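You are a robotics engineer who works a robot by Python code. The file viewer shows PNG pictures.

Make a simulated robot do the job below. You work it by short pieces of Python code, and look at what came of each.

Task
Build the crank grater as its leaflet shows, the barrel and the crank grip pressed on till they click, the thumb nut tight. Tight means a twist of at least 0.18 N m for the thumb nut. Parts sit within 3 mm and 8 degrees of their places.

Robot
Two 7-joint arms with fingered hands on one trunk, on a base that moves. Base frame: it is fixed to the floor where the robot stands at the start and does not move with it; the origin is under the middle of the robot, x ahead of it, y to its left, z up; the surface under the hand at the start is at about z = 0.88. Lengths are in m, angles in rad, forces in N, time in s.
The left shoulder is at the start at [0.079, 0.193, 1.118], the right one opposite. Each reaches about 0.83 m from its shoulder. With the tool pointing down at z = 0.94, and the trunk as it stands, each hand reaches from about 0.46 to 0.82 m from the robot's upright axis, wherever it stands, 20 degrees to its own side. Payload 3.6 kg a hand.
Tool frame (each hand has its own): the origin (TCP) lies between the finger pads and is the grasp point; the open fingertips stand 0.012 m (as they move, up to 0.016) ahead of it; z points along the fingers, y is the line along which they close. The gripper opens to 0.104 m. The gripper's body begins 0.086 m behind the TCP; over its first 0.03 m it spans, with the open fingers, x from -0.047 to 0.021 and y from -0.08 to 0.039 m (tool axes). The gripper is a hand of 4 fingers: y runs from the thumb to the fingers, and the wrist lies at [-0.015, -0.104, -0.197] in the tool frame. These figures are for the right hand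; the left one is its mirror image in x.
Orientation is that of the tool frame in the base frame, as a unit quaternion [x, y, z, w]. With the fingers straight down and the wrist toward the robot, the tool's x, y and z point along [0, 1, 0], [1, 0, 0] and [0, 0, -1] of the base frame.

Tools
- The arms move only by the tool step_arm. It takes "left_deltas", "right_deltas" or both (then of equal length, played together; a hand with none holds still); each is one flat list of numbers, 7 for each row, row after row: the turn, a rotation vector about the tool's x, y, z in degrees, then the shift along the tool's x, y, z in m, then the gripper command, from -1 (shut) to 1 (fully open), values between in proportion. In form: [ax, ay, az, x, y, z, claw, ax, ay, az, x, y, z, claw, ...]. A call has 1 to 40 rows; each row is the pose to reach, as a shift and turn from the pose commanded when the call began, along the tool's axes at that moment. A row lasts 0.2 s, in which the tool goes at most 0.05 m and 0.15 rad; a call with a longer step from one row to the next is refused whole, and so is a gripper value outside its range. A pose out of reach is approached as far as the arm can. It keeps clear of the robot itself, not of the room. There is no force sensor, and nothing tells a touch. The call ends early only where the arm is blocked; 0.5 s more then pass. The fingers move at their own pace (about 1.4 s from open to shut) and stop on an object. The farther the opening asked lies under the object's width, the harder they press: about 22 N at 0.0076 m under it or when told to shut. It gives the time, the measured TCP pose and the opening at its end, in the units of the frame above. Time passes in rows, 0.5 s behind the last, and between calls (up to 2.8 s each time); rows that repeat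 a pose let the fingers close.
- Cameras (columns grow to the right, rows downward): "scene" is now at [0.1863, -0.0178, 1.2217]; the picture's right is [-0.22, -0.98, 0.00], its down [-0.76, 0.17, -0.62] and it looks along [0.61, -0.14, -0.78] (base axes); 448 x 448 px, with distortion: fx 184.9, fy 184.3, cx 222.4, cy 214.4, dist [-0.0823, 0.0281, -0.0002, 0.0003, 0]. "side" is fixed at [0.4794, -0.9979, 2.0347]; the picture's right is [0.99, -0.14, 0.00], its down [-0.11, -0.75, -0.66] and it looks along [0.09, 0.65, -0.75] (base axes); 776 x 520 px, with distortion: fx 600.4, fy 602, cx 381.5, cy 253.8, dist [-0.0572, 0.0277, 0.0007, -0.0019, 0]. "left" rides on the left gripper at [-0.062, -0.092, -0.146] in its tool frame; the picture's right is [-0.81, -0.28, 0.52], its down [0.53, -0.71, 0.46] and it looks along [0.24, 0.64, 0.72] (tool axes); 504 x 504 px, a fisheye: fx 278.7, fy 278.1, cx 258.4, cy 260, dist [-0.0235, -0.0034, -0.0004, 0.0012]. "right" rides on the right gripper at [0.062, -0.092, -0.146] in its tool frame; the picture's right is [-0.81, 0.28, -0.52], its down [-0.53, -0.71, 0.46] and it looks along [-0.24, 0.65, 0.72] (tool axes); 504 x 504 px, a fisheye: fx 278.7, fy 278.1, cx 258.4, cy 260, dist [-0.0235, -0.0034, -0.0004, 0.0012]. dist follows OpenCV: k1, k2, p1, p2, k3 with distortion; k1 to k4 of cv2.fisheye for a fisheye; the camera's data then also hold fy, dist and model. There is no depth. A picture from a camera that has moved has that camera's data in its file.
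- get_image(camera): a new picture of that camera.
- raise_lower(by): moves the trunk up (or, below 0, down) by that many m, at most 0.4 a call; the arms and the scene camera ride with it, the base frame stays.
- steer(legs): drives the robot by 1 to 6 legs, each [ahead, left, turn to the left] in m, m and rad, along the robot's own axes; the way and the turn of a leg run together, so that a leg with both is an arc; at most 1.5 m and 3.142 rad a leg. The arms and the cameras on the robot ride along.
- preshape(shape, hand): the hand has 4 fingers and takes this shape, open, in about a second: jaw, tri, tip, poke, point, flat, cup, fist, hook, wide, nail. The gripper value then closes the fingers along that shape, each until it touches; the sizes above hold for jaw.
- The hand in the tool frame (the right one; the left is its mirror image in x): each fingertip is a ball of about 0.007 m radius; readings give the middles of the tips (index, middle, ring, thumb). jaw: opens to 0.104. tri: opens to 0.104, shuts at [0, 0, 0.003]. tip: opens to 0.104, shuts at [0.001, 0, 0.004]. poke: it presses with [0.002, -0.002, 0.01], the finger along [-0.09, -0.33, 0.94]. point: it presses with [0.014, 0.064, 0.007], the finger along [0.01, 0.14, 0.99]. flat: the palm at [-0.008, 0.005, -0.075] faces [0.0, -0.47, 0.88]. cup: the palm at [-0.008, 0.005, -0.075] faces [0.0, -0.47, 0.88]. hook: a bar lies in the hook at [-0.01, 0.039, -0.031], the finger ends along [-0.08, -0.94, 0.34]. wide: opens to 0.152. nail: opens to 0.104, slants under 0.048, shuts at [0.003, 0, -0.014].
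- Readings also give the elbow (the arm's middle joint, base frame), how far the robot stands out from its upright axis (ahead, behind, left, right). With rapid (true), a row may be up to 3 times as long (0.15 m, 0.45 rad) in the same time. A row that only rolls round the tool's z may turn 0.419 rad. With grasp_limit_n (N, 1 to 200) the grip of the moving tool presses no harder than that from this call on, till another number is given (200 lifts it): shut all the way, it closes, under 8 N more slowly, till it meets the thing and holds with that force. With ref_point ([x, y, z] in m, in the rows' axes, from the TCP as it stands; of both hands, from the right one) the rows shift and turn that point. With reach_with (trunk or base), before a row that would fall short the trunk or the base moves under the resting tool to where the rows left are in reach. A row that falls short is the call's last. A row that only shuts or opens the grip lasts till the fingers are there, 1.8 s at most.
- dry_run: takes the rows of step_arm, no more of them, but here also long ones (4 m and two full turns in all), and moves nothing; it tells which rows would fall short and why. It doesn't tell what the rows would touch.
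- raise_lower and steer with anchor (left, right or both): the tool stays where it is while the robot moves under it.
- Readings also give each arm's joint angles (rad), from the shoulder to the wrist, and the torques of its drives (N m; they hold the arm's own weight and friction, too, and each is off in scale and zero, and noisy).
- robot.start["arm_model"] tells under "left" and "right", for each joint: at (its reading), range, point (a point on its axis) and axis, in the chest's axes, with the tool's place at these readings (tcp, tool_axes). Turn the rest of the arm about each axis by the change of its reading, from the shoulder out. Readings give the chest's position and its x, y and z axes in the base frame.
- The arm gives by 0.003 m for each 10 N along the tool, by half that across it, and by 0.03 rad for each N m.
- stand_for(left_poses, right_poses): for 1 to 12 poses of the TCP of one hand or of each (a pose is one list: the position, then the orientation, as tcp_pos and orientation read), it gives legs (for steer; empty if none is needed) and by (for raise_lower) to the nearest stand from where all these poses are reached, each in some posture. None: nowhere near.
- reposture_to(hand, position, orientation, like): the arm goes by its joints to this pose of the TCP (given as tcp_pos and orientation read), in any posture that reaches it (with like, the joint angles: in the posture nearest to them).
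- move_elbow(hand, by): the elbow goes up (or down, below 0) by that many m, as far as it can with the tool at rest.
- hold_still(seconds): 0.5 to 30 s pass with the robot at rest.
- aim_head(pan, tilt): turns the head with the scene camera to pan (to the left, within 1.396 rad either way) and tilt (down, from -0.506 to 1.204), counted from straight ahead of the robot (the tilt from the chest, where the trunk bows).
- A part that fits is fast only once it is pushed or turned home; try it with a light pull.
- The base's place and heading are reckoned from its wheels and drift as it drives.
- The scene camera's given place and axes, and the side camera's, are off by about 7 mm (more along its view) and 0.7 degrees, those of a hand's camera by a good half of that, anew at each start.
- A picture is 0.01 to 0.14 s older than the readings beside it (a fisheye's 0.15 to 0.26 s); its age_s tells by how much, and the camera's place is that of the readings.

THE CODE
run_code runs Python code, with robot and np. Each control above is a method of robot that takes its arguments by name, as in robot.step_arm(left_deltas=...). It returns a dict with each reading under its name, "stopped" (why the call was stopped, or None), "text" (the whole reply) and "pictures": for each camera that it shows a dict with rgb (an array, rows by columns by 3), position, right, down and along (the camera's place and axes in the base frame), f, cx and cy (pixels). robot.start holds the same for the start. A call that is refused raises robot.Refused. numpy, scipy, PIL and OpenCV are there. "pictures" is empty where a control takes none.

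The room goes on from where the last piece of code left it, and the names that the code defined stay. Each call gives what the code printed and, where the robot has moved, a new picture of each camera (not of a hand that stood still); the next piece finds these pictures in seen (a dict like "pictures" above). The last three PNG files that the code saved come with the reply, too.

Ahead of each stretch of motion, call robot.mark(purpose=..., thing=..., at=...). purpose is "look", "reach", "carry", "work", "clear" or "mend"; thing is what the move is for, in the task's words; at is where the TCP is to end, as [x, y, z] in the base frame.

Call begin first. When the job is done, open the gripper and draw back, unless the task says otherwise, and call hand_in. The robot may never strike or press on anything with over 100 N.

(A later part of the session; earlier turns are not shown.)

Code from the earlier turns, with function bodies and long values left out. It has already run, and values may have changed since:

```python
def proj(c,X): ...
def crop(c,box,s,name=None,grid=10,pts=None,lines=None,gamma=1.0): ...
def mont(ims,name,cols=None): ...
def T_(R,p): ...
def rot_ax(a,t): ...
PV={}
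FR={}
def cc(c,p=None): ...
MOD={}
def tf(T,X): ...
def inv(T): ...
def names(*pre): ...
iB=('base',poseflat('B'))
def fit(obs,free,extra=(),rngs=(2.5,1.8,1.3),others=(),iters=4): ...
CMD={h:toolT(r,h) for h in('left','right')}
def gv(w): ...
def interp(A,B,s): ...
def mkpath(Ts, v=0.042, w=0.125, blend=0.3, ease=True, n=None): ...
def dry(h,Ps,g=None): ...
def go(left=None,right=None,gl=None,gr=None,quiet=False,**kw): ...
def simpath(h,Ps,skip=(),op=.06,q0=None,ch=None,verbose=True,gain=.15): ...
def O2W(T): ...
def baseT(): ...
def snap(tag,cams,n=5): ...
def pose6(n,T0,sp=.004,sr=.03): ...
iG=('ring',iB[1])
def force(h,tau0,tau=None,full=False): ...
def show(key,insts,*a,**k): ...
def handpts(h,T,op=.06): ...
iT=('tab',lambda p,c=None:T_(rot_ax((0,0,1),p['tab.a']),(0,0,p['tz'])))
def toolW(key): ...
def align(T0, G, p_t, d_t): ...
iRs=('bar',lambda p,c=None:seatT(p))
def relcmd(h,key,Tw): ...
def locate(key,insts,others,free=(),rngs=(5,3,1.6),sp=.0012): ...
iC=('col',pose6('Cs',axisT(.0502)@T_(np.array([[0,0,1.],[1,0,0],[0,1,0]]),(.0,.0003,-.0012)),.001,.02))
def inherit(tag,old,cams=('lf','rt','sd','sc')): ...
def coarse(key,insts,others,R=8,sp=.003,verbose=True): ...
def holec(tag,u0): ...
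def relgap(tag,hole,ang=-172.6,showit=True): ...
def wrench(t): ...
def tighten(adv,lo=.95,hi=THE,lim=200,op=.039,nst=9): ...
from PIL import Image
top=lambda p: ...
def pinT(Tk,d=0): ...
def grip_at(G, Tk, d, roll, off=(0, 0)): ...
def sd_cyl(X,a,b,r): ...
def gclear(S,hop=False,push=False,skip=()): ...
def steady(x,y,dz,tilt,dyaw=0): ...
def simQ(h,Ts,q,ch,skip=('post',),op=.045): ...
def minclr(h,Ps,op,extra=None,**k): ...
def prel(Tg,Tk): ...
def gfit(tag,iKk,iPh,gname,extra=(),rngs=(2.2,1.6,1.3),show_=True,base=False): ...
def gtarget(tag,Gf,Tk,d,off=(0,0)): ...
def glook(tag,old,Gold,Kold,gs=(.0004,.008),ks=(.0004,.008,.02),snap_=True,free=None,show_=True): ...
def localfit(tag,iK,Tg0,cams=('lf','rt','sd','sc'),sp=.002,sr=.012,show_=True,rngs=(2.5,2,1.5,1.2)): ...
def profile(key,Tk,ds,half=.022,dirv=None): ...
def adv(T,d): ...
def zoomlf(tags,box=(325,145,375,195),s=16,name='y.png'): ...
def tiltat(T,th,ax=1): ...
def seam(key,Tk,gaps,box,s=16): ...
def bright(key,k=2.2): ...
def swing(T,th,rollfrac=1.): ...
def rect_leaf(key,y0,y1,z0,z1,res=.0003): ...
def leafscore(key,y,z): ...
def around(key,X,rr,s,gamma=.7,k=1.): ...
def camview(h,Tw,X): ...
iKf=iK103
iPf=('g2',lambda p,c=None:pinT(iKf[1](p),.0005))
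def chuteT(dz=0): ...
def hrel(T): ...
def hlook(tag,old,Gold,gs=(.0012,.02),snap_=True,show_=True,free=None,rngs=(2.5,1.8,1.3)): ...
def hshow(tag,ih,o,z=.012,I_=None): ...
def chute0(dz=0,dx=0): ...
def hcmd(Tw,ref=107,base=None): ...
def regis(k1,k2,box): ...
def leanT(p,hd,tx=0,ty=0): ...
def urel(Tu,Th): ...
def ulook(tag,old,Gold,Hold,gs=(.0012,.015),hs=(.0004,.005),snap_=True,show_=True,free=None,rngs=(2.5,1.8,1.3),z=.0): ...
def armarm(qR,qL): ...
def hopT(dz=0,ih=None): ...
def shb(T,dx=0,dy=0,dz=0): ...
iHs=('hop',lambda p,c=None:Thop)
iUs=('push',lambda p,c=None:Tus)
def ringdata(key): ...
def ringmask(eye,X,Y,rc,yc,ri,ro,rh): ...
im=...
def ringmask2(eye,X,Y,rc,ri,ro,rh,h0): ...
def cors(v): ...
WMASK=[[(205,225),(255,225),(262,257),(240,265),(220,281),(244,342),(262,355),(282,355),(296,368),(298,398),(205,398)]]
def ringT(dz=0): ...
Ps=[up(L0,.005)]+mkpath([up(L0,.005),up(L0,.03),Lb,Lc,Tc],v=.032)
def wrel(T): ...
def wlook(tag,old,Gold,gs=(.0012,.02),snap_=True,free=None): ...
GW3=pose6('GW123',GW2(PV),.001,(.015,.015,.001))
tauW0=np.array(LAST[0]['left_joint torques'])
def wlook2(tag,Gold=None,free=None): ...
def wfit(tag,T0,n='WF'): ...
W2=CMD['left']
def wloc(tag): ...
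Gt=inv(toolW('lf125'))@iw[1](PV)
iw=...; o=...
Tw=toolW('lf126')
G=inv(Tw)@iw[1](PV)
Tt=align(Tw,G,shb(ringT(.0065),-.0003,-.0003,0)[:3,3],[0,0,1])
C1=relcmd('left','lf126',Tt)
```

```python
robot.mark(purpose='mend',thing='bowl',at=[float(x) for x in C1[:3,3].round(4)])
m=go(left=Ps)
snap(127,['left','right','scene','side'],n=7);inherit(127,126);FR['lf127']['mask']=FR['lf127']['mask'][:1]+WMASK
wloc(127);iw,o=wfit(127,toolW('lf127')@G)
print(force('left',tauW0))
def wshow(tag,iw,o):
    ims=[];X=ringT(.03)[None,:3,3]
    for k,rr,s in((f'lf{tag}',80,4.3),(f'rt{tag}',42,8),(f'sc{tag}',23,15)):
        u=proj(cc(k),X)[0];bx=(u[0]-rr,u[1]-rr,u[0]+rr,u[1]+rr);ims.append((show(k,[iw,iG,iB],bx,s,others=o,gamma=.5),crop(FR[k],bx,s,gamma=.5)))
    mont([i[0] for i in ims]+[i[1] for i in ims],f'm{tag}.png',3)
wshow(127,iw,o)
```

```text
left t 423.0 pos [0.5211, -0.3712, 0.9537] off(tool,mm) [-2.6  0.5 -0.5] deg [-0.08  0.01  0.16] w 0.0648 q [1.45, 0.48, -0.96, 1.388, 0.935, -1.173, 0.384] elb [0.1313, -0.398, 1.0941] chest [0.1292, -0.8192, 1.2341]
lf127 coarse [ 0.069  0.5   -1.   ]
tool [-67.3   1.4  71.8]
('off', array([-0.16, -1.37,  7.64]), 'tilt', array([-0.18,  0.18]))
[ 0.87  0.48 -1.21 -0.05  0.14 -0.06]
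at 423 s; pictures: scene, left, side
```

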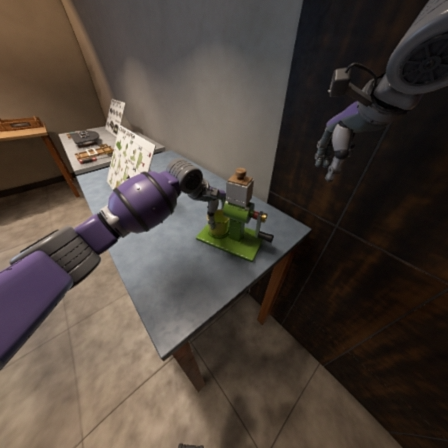

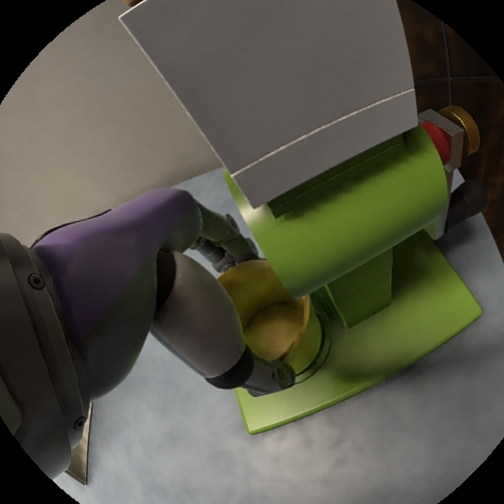

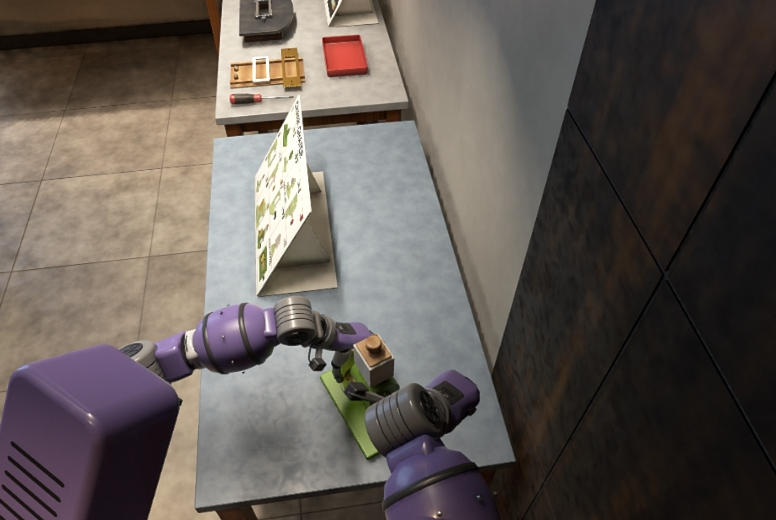

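View /workdir/runs/start0/m127.png

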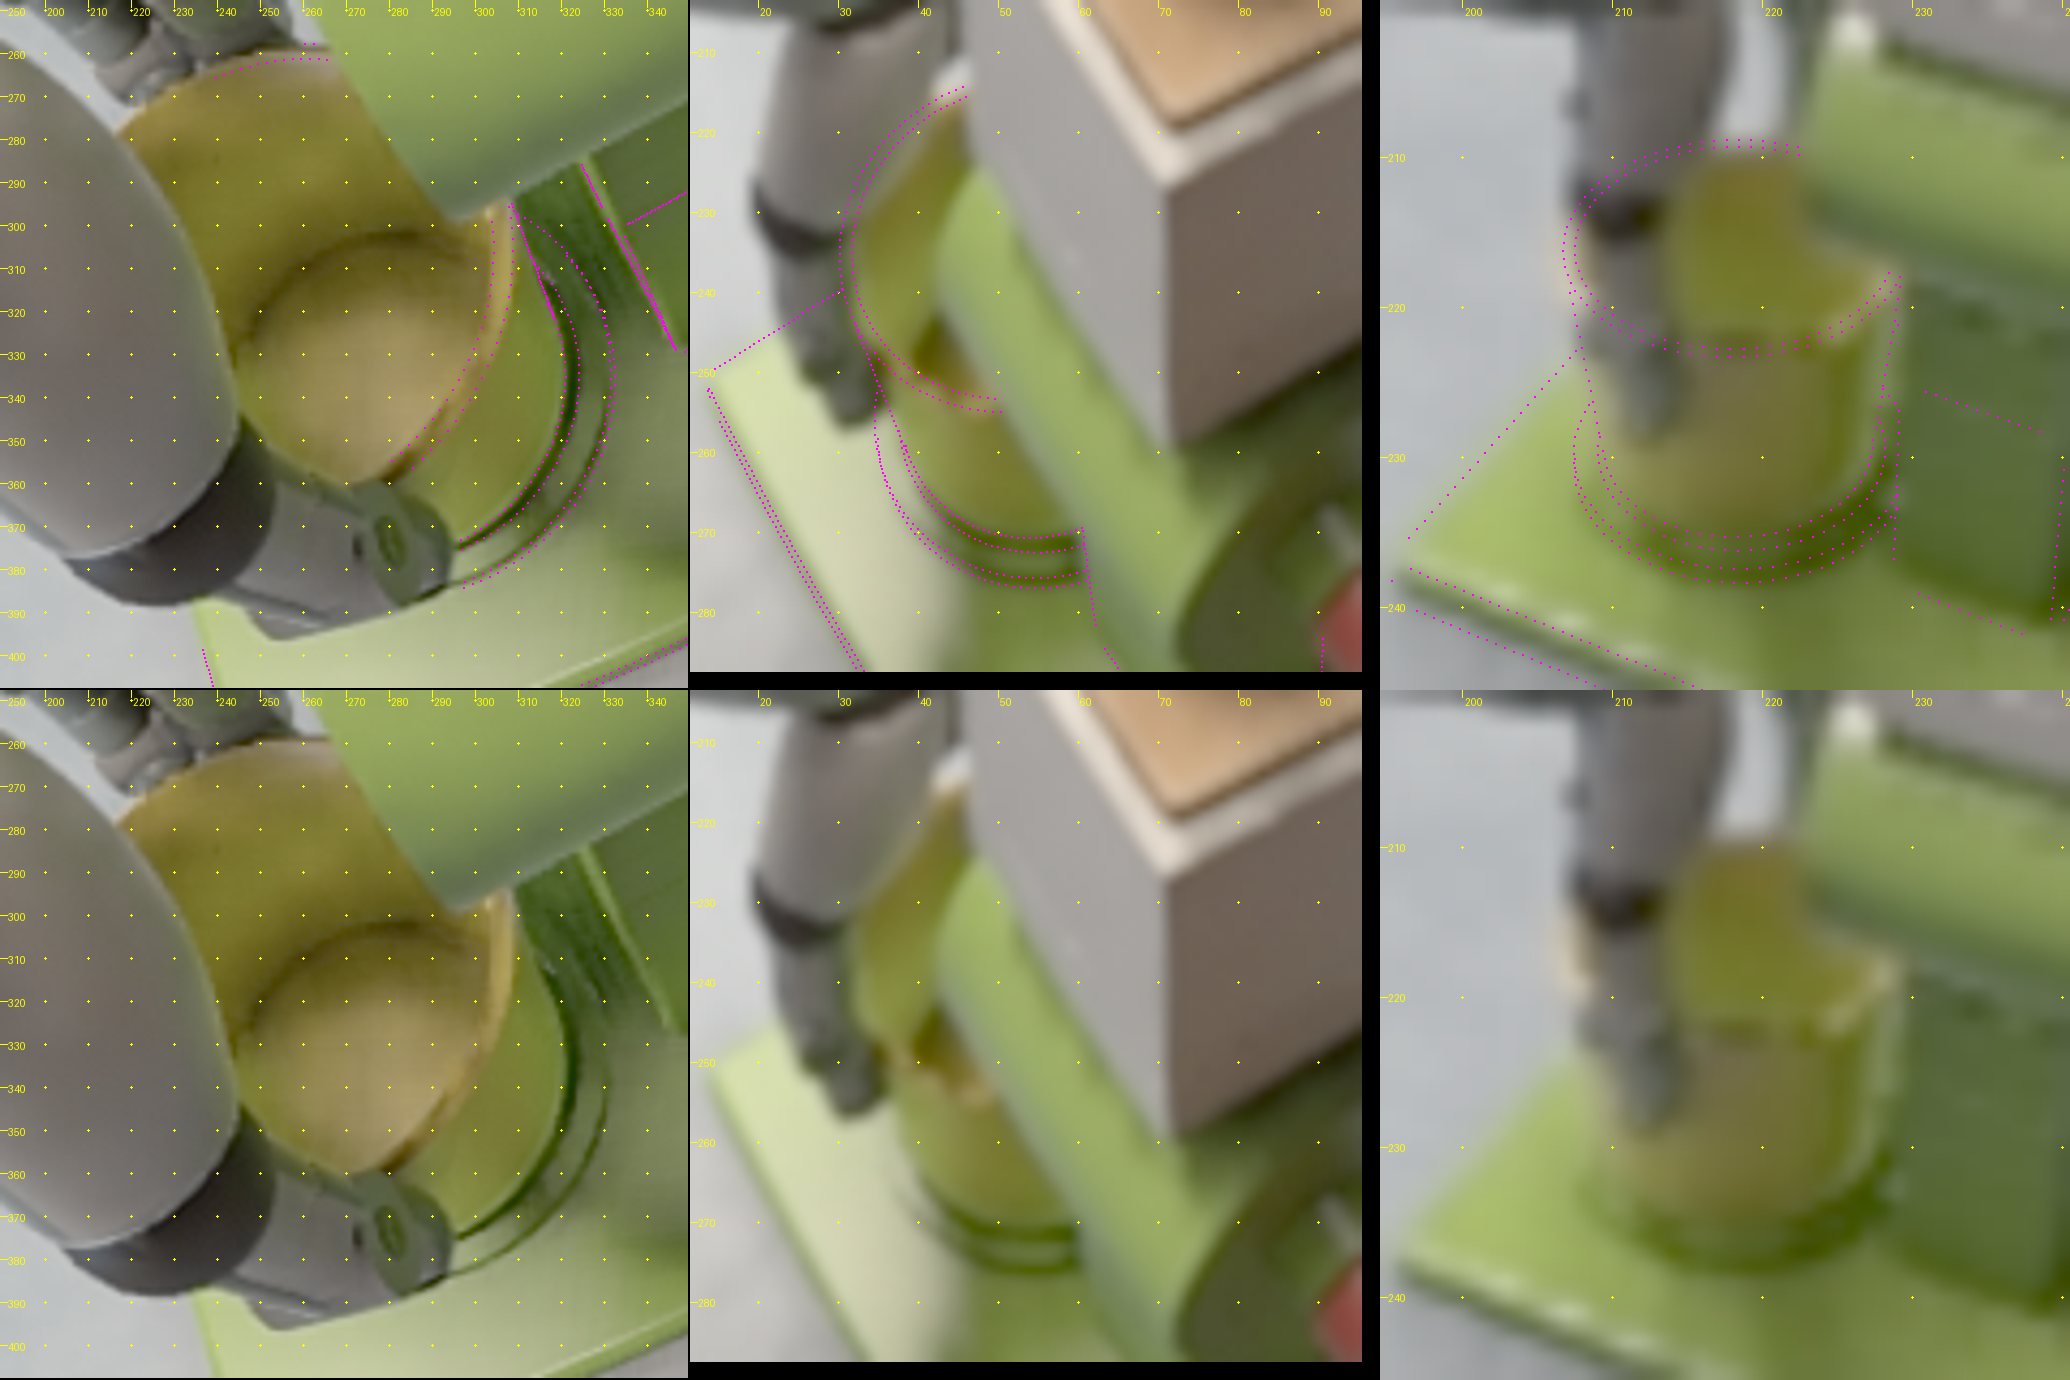

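```python
G=inv(toolW('lf127'))@iw[1](PV)
Tt=shb(toolW('lf127'),0,.0007,-.0078);C1=relcmd('left','lf127',Tt)
Ps=[interp(CMD['left'],C1,s) for s in(.3,.6,.85,1)]
m=go(left=Ps)
snap(128,['left','right','scene','side'],n=7);inherit(128,127);FR['lf128']['mask']=FR['lf128']['mask'][:1]+WMASK
wloc(128);iw,o=wfit(128,toolW('lf128')@G)
print(force('left',tauW0));wshow(128,iw,o)
```

```text
left t 424.0 pos [0.5221, -0.3701, 0.9461] off(tool,mm) [-2.   1.1 -0.8] deg [-0.15 -0.08  0.17] w 0.0646 q [1.44, 0.478, -0.96, 1.377, 0.93, -1.157, 0.375] elb [0.1281, -0.4003, 1.0947] chest [0.1291, -0.8194, 1.2342]
lf128 coarse [0.066 1.25  1.25 ]
tool [-68.6   1.6  67.2]
('off', array([-1.3 , -0.26,  4.32]), 'tilt', array([ 0.02, -0.92]))
[-1.17  1.87 -2.84 -0.13 -0.21 -0.22]
at 424 s; pictures: scene, left, side
```

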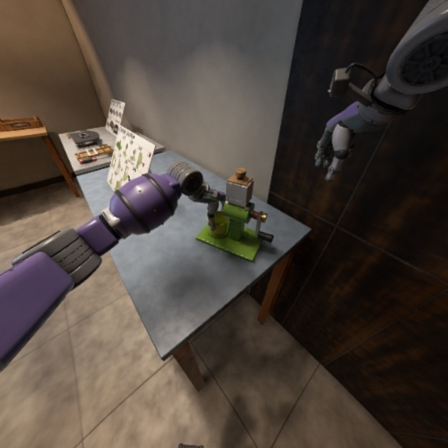

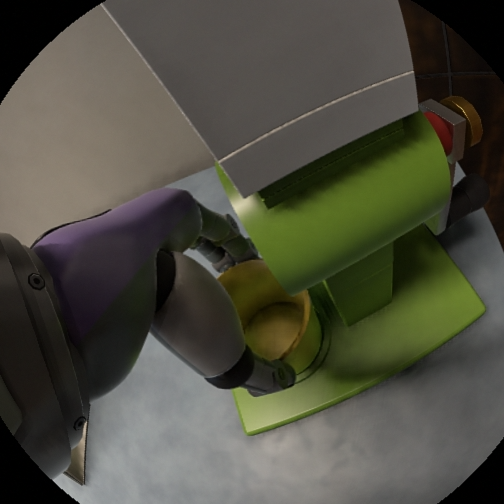

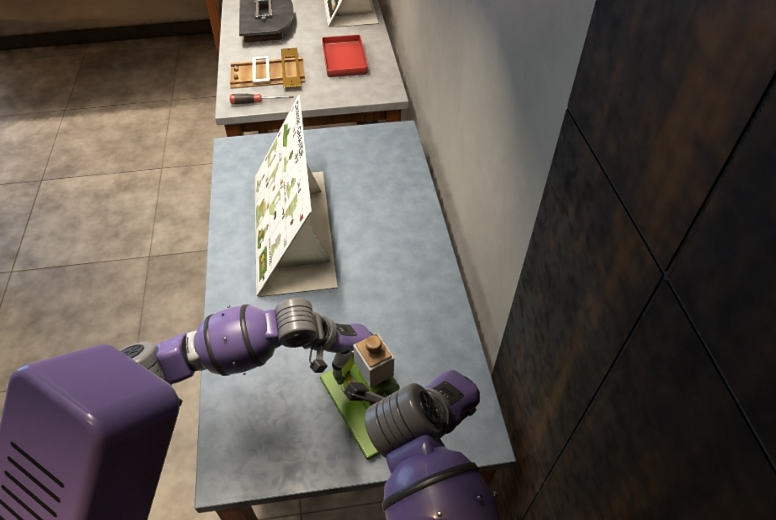

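View /workdir/runs/start0/m128.png

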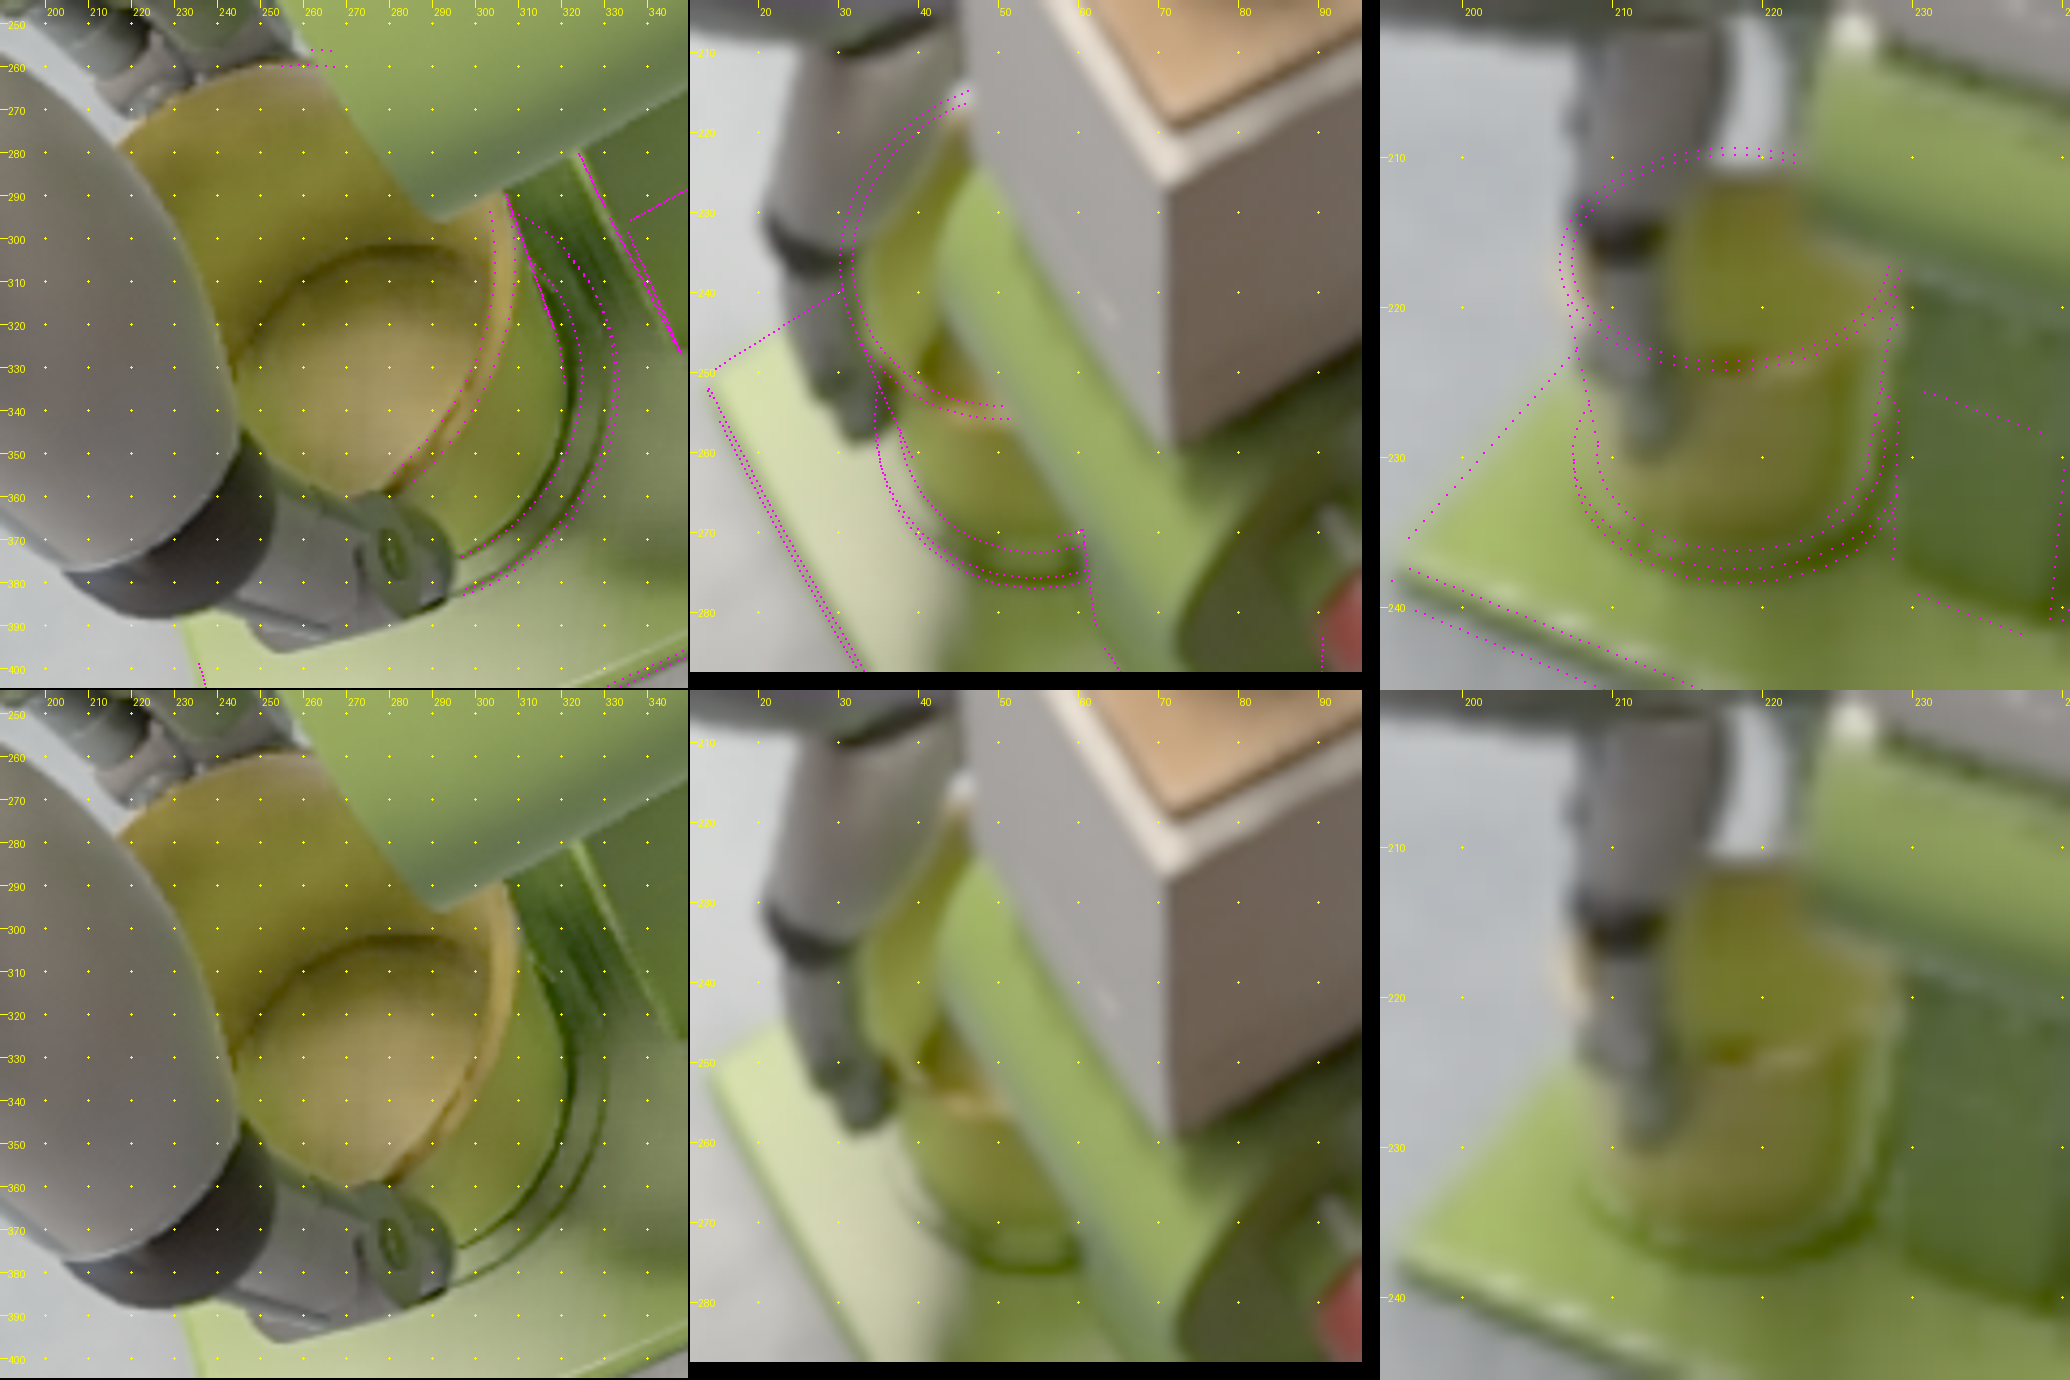

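```python
inherit(128,127,cams=('lf',))
o=[iRs,iB,iG,iC,iKf,iPf,iHs,iUs,('bowl',lambda P,T=toolW('lf128')@G:T)]
print(((inv(baseT())@toolW('lf128'))[:3,3]*1e3).round(1))
locate('lf128',[iB,iG,iT,iHs],o,rngs=(4,3,2.2,1.5,1.2),sp=.003)
print(((inv(baseT())@toolW('lf128'))[:3,3]*1e3).round(1), wrel(toolW('lf128')@G))
T0=toolW('lf128')@G
iw,o=wfit(128,T0,n='WG')
iw2,o2=wfit(128,ringT(0),n='WH')
im=show('lf128',[iw,iG,iB,iHs,iRs],(100,0,504,450),3,others=o,gamma=.6);im.save('a.png') if hasattr(im,'save') else mont([im],'a.png',1)
wshow(128,iw2,o2)
```

```text
[-68.2   1.1  64.2]
Traceback (most recent call last):
  File "code62", line 7, in measure
    return _measure(key,inst,others,rng,thr,6. if inst[0]=='tab' else step)
  File "code24", line 5, in measure
    I,Tt,uv,nr=samples(key,inst,others,step)
               ~~~~~~~^^^^^^^^^^^^^^^^^^^^^^
  File "code6", line 115, in samples
    To=inv(o[1](p,c)); ok&=~blocked(MOD[o[0]](p),tf(To,C['position']),tf(To,W))
  File "code6", line 101, in inv
    def inv(T): return T_(T[:3,:3].T,-T[:3,:3].T@T[:3,3])
                          ~^^^^^^^
KeyError: (slice(None, 3, None), slice(None, 3, None))
at 424 s; pictures: none, as the robot has not moved
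```

```python
Tg=toolW('lf128')@G;print(wrel(Tg))
o=[iRs,iB,iG,iC,iKf,iPf,iHs,iUs,('bowl',lambda p,c=None:Tg)]
locate('lf128',[iB,iG,iT,iHs],o,rngs=(4,3,2.2,1.5,1.2),sp=.003)
print(((inv(baseT())@toolW('lf128'))[:3,3]*1e3).round(1), wrel(toolW('lf128')@G))
T0=toolW('lf128')@G
iw,o=wfit(128,T0,n='WG')
iw2,o2=wfit(128,ringT(0),n='WH')
im=show('lf128',[iw,iG,iB,iHs,iRs],(100,0,504,450),3,others=o,gamma=.6);mont([im],'a.png',1)
wshow(128,iw2,o2)
```

```text
('off', array([-1.18, -1.66,  0.02]), 'tilt', array([-0.15,  0.07]))
[-68.2   1.7  64.1] ('off', array([-1.18, -0.81, -0.02]), 'tilt', array([-0.08, -0.14]))
('off', array([-0.93,  0.46,  1.19]), 'tilt', array([ 0.07, -1.42]))
('off', array([-0.95,  1.27,  0.67]), 'tilt', array([ 0.02, -1.89]))
at 424 s; pictures: a.png
```

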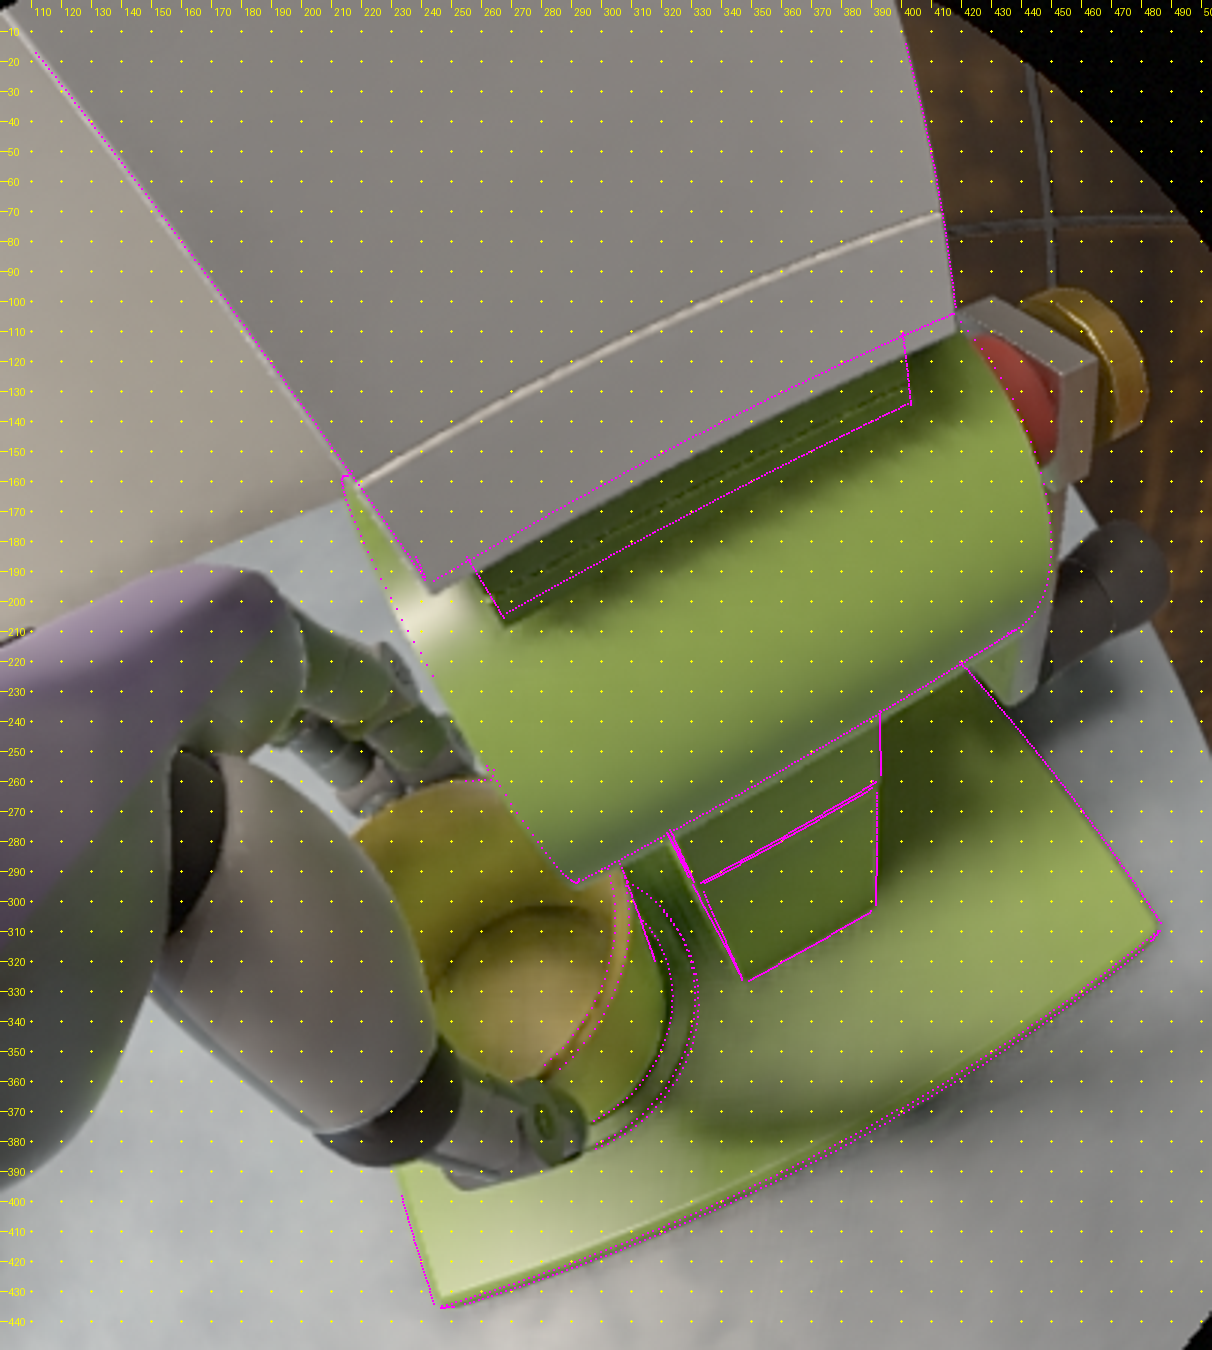

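```python
C0=CMD['left']
A1=shb(C0,-.006,0,.036);A2=shb(C0,-.045,-.015,.062);A3=shb(C0,-.06,-.13,.105)
Ps=mkpath([C0,A1,A2,A3],v=.035,blend=.25);print(len(Ps))
print(minclr('left',Ps,.095,None,hop=True,push=True))
Tr=ringT(0)
for j,p in enumerate(Ps):
    S=handpts('left',O2W(p),.095);L=tf(inv(Tr),S[:,:3]);r=np.hypot(L[:,0],L[:,1]);dz=np.maximum(L[:,2]-.06,0);dr=np.maximum(r-.038,0)
    print(j,(inv(baseT())@O2W(p))[:3,3].round(3),'bowl',(np.hypot(dz,dr)-S[:,3]).min().round(4))
```

```text
8
[(0.021, 'barrel', 7, 0), (0.033, 'barrel', 7, 1), (0.057, 'barrel', 0, 2)]
0 [-0.072  0.     0.08 ] bowl 0.0085
1 [-0.081 -0.002  0.105] bowl 0.0209
2 [-0.107 -0.012  0.122] bowl 0.0368
3 [-0.117 -0.039  0.136] bowl 0.0488
4 [-0.121 -0.069  0.148] bowl 0.0605
5 [-0.125 -0.099  0.159] bowl 0.0762
6 [-0.128 -0.121  0.167] bowl 0.0906
7 [-0.129 -0.13   0.17 ] bowl 0.0975
at 424 s; pictures: none, as the robot has not moved
```

```python
ok=dry('left',Ps);simpath('left',Ps,gain=0,op=.095)
if ok:
    robot.mark(purpose='clear',thing='bowl',at=[float(x) for x in Ps[-1][:3,3].round(4)])
    g=gv(.096)
    m=go(left=[C0],gl=g,grasp_limit_n=200)
    print(m['left_grip_width'])
    if m['left_grip_width']>.088:
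        m=go(left=Ps,gl=g)
        snap(129,['left','right','scene','side'],n=7);inherit(129,128);print(FR['lf129']['mask'][0] is not None)
```

```text
dry: every row is in reach
left 8 rows; err 0.0 lim (0.62, 4, 7) {'hop': (0.023, 19, 0), 'post': (0.011, 16, 0)} end q [ 1.42  0.92 -0.78  1.89  1.19 -1.37  0.45] elbow [ 0.002 -0.362  1.136]
left t 425.3 pos [0.5215, -0.3685, 0.946] off(tool,mm) [-0.2  1.1 -0.9] deg [-0.   -0.06 -0.1 ] w 0.0956 q [1.44, 0.478, -0.96, 1.375, 0.93, -1.157, 0.374] elb [0.1298, -0.3999, 1.0952] chest [0.1291, -0.8192, 1.2341]
0.0956
left t 427.3 pos [0.3776, -0.3585, 1.0521] off(tool,mm) [-2.  -0.8 -1.8] deg [-0.08  0.01  0.07] w 0.0964 q [1.428, 0.915, -0.778, 1.899, 1.189, -1.374, 0.459] elb [0.0026, -0.3608, 1.1354] chest [0.1285, -0.8178, 1.2318]
True
at 427 s; pictures: scene, left, side
```

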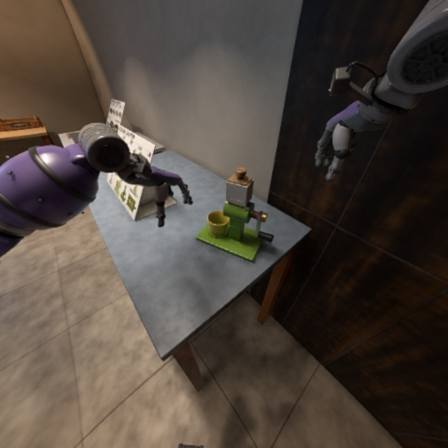

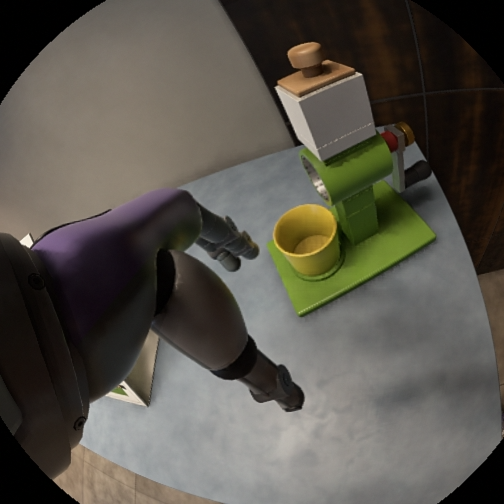

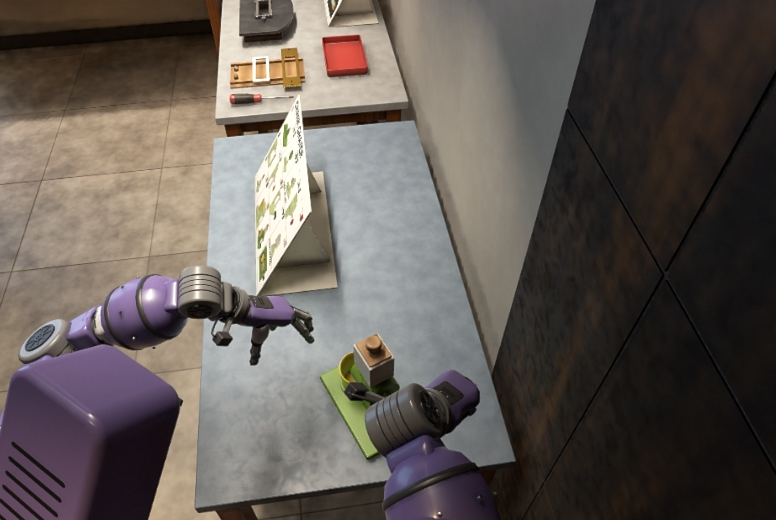

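```python
Tg=ringT(0);o=[iRs,iB,iG,iC,iKf,iPf,iHs,iUs,('bowl',lambda p,c=None:Tg)]
coarse('lf129',[iB,iG,iHs],o,R=5)
locate('lf129',[iB,iG,iT,iHs,iUs],o,rngs=(3,2.2,1.5,1.2),sp=.003);locate('rt129',[iB,iT,iRs,iHs,iUs],o,rngs=(2.5,2,1.5),sp=.003)
iw,o=wfit(129,ringT(0.002))
o=[iRs,iB,iG,iC,iKf,iPf,iHs,iUs,iw]
bx=(255,30,450,330)
mont([show('lf129',o,bx,5,others=o,gamma=.7),crop(FR['lf129'],bx,5,gamma=.7)],'f1.png',2)
wshow(129,iw,o)
```

```text
lf129 coarse [0.093 0.25  1.75 ]
('off', array([-0.76, -2.18,  0.15]), 'tilt', array([-0.44,  2.5 ]))
at 427 s; pictures: f1.png
```

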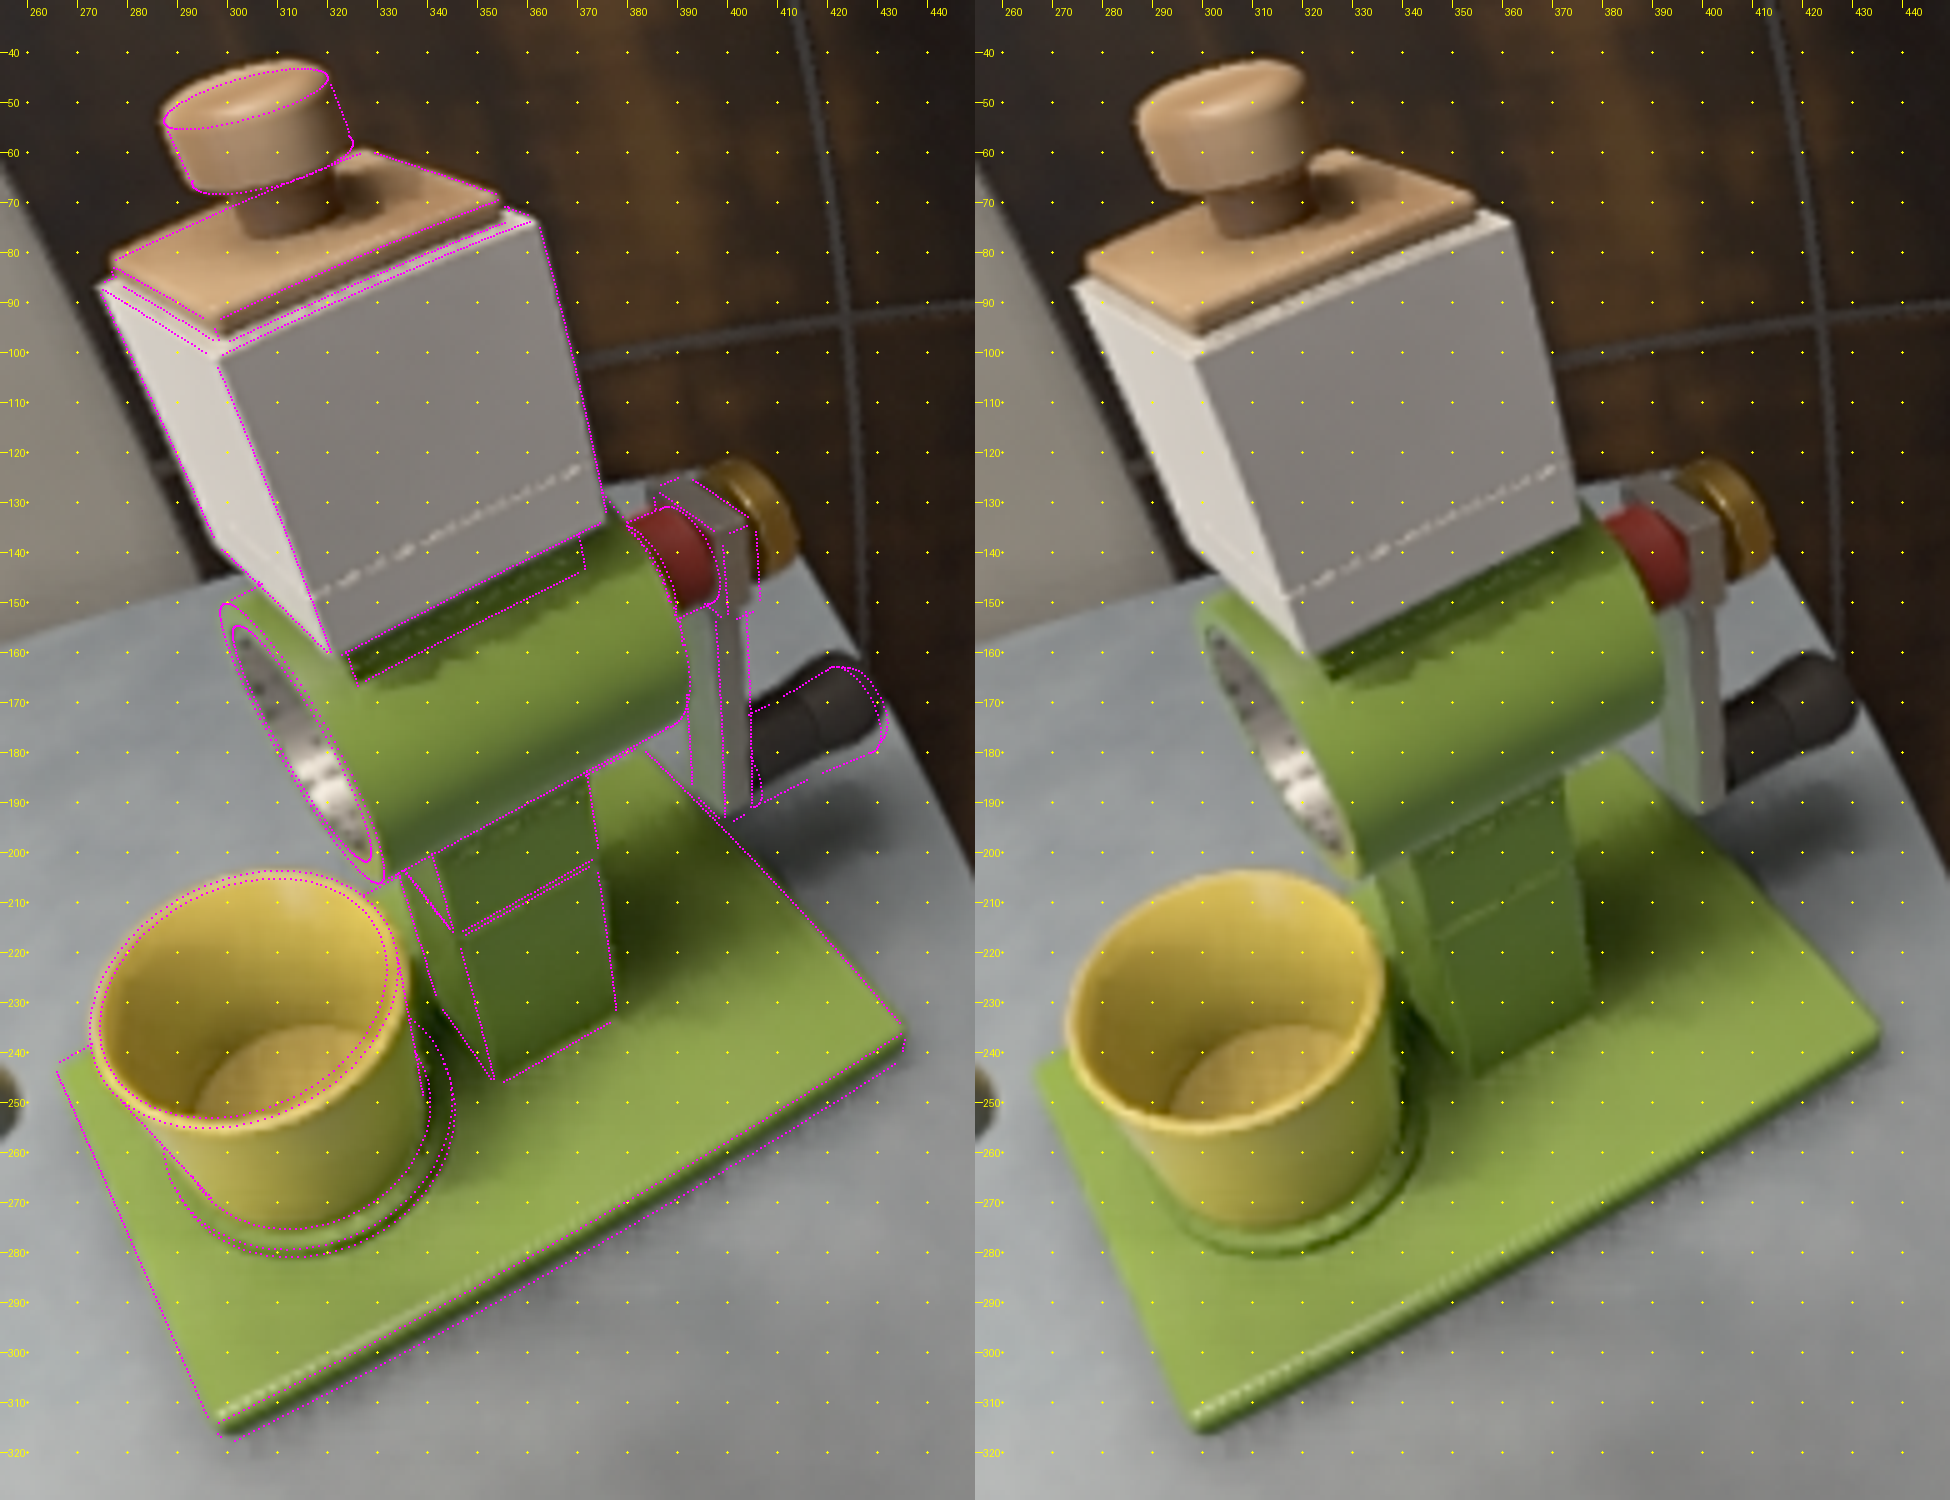

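View /workdir/runs/start0/m129.png

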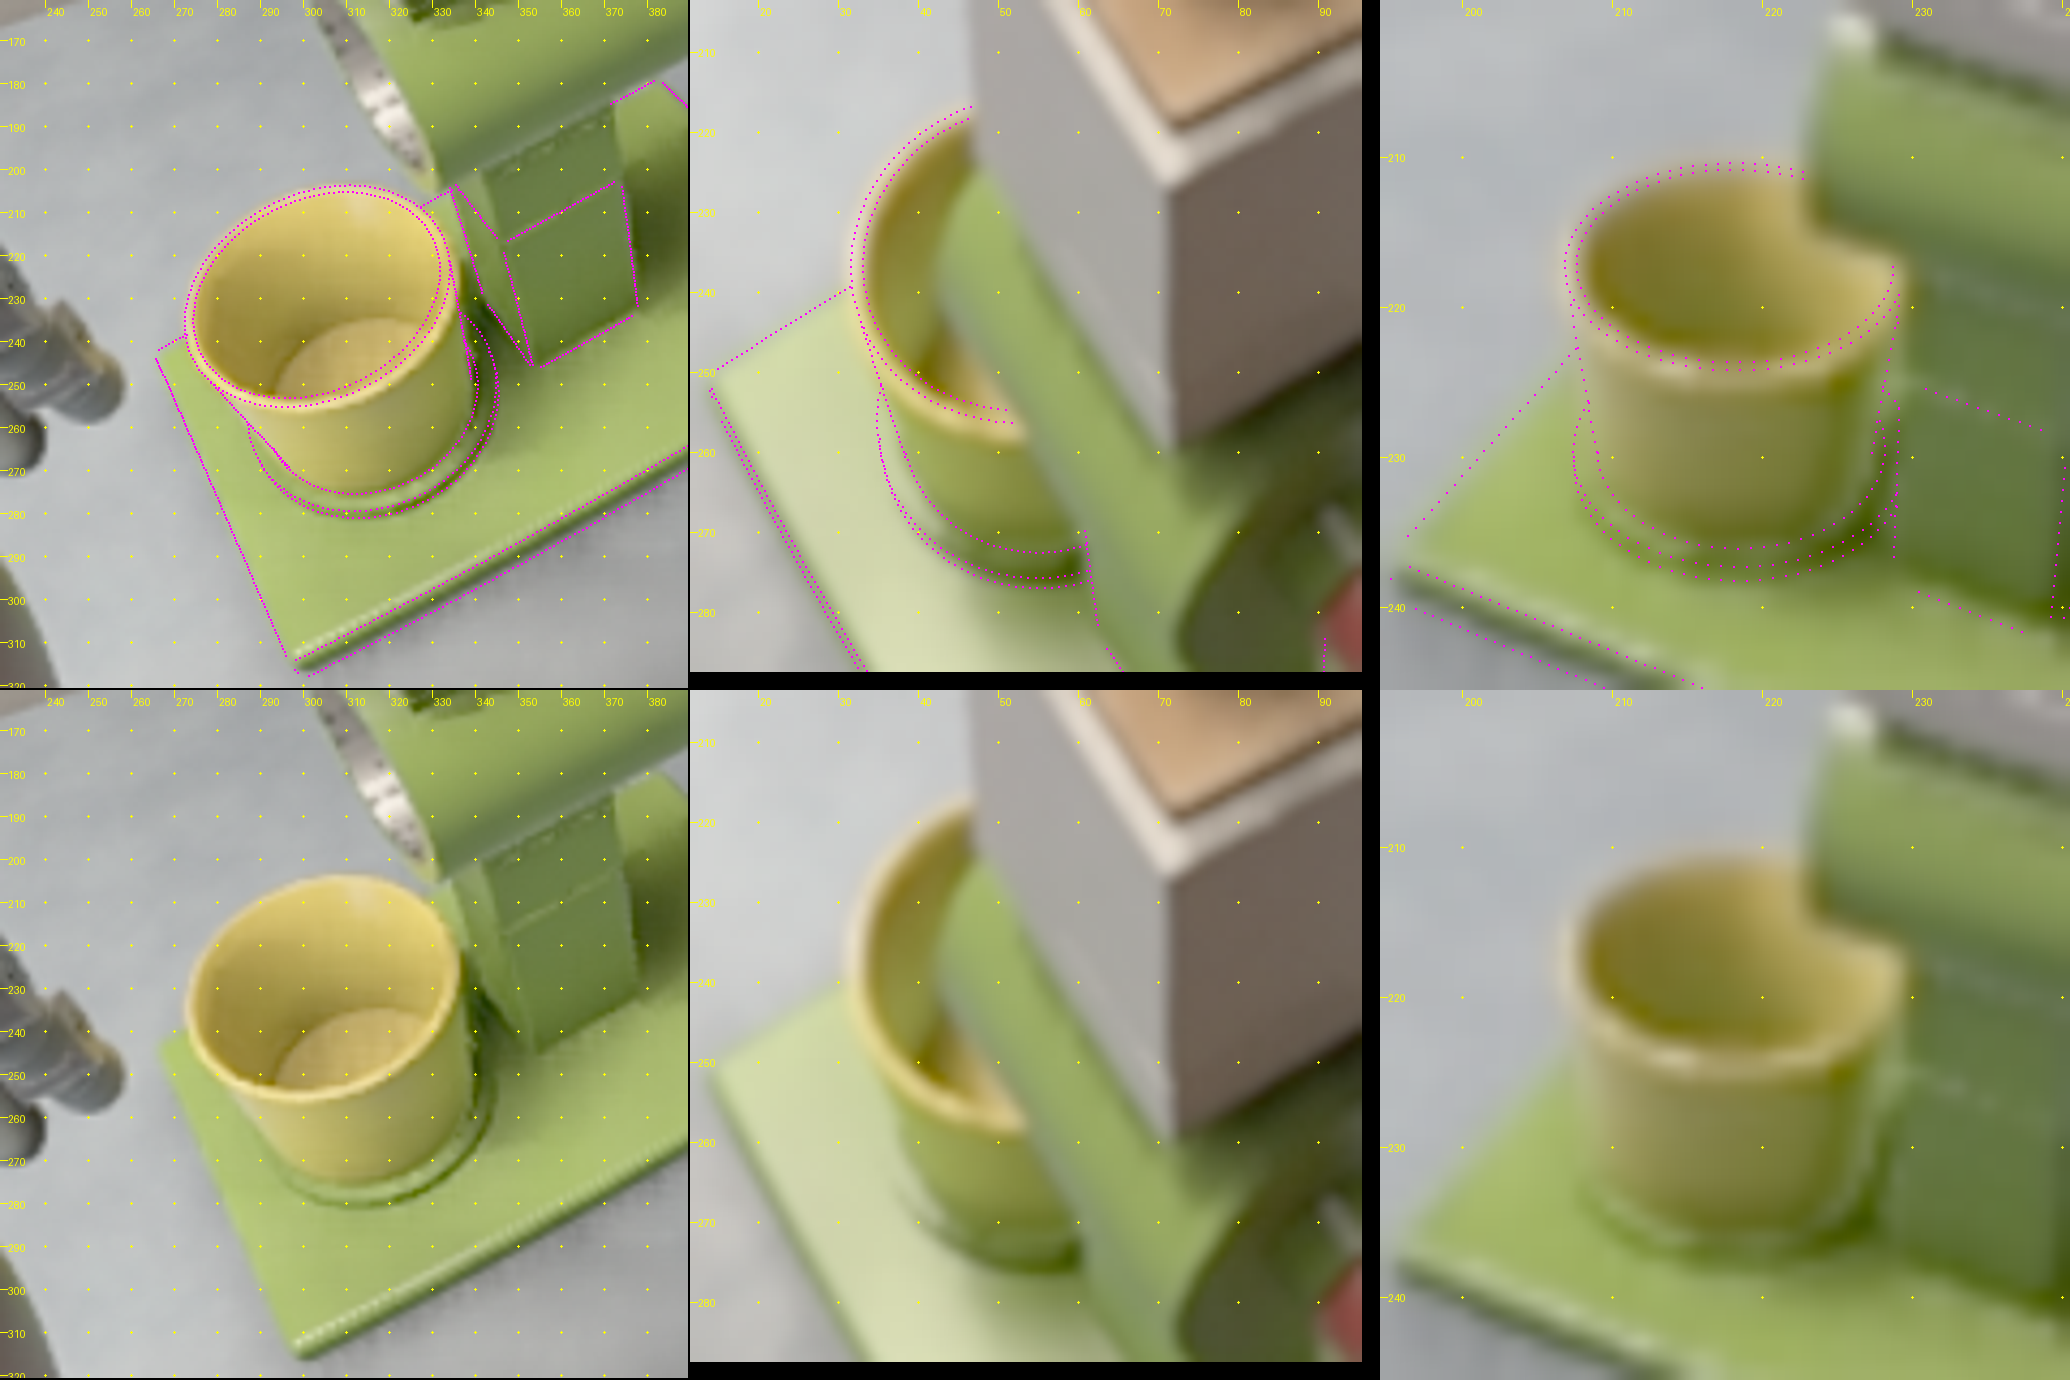

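```python
print({k:round(v,4) for k,v in PV.items() if k.startswith('bowl.') or k.startswith('ring.')})
X=ringT(.03)[None,:3,3];u=proj(cc('lf129'),X)[0]
bx=(265,195,352,290)
mont([crop(FR['lf129'],bx,14,gamma=.8)],'f2.png',1)
```

```text
{'bowl.r0': np.float64(0.0316), 'bowl.r1': np.float64(0.0379), 'bowl.h': np.float64(0.0601), 'bowl.w': np.float64(0.0026), 'ring.rc': -0.0676, 'ring.ri': 0.0338, 'ring.ro': 0.0395, 'ring.rh': 0.0045, 'ring.h0': 0.0168}
at 427 s; pictures: f2.png
```

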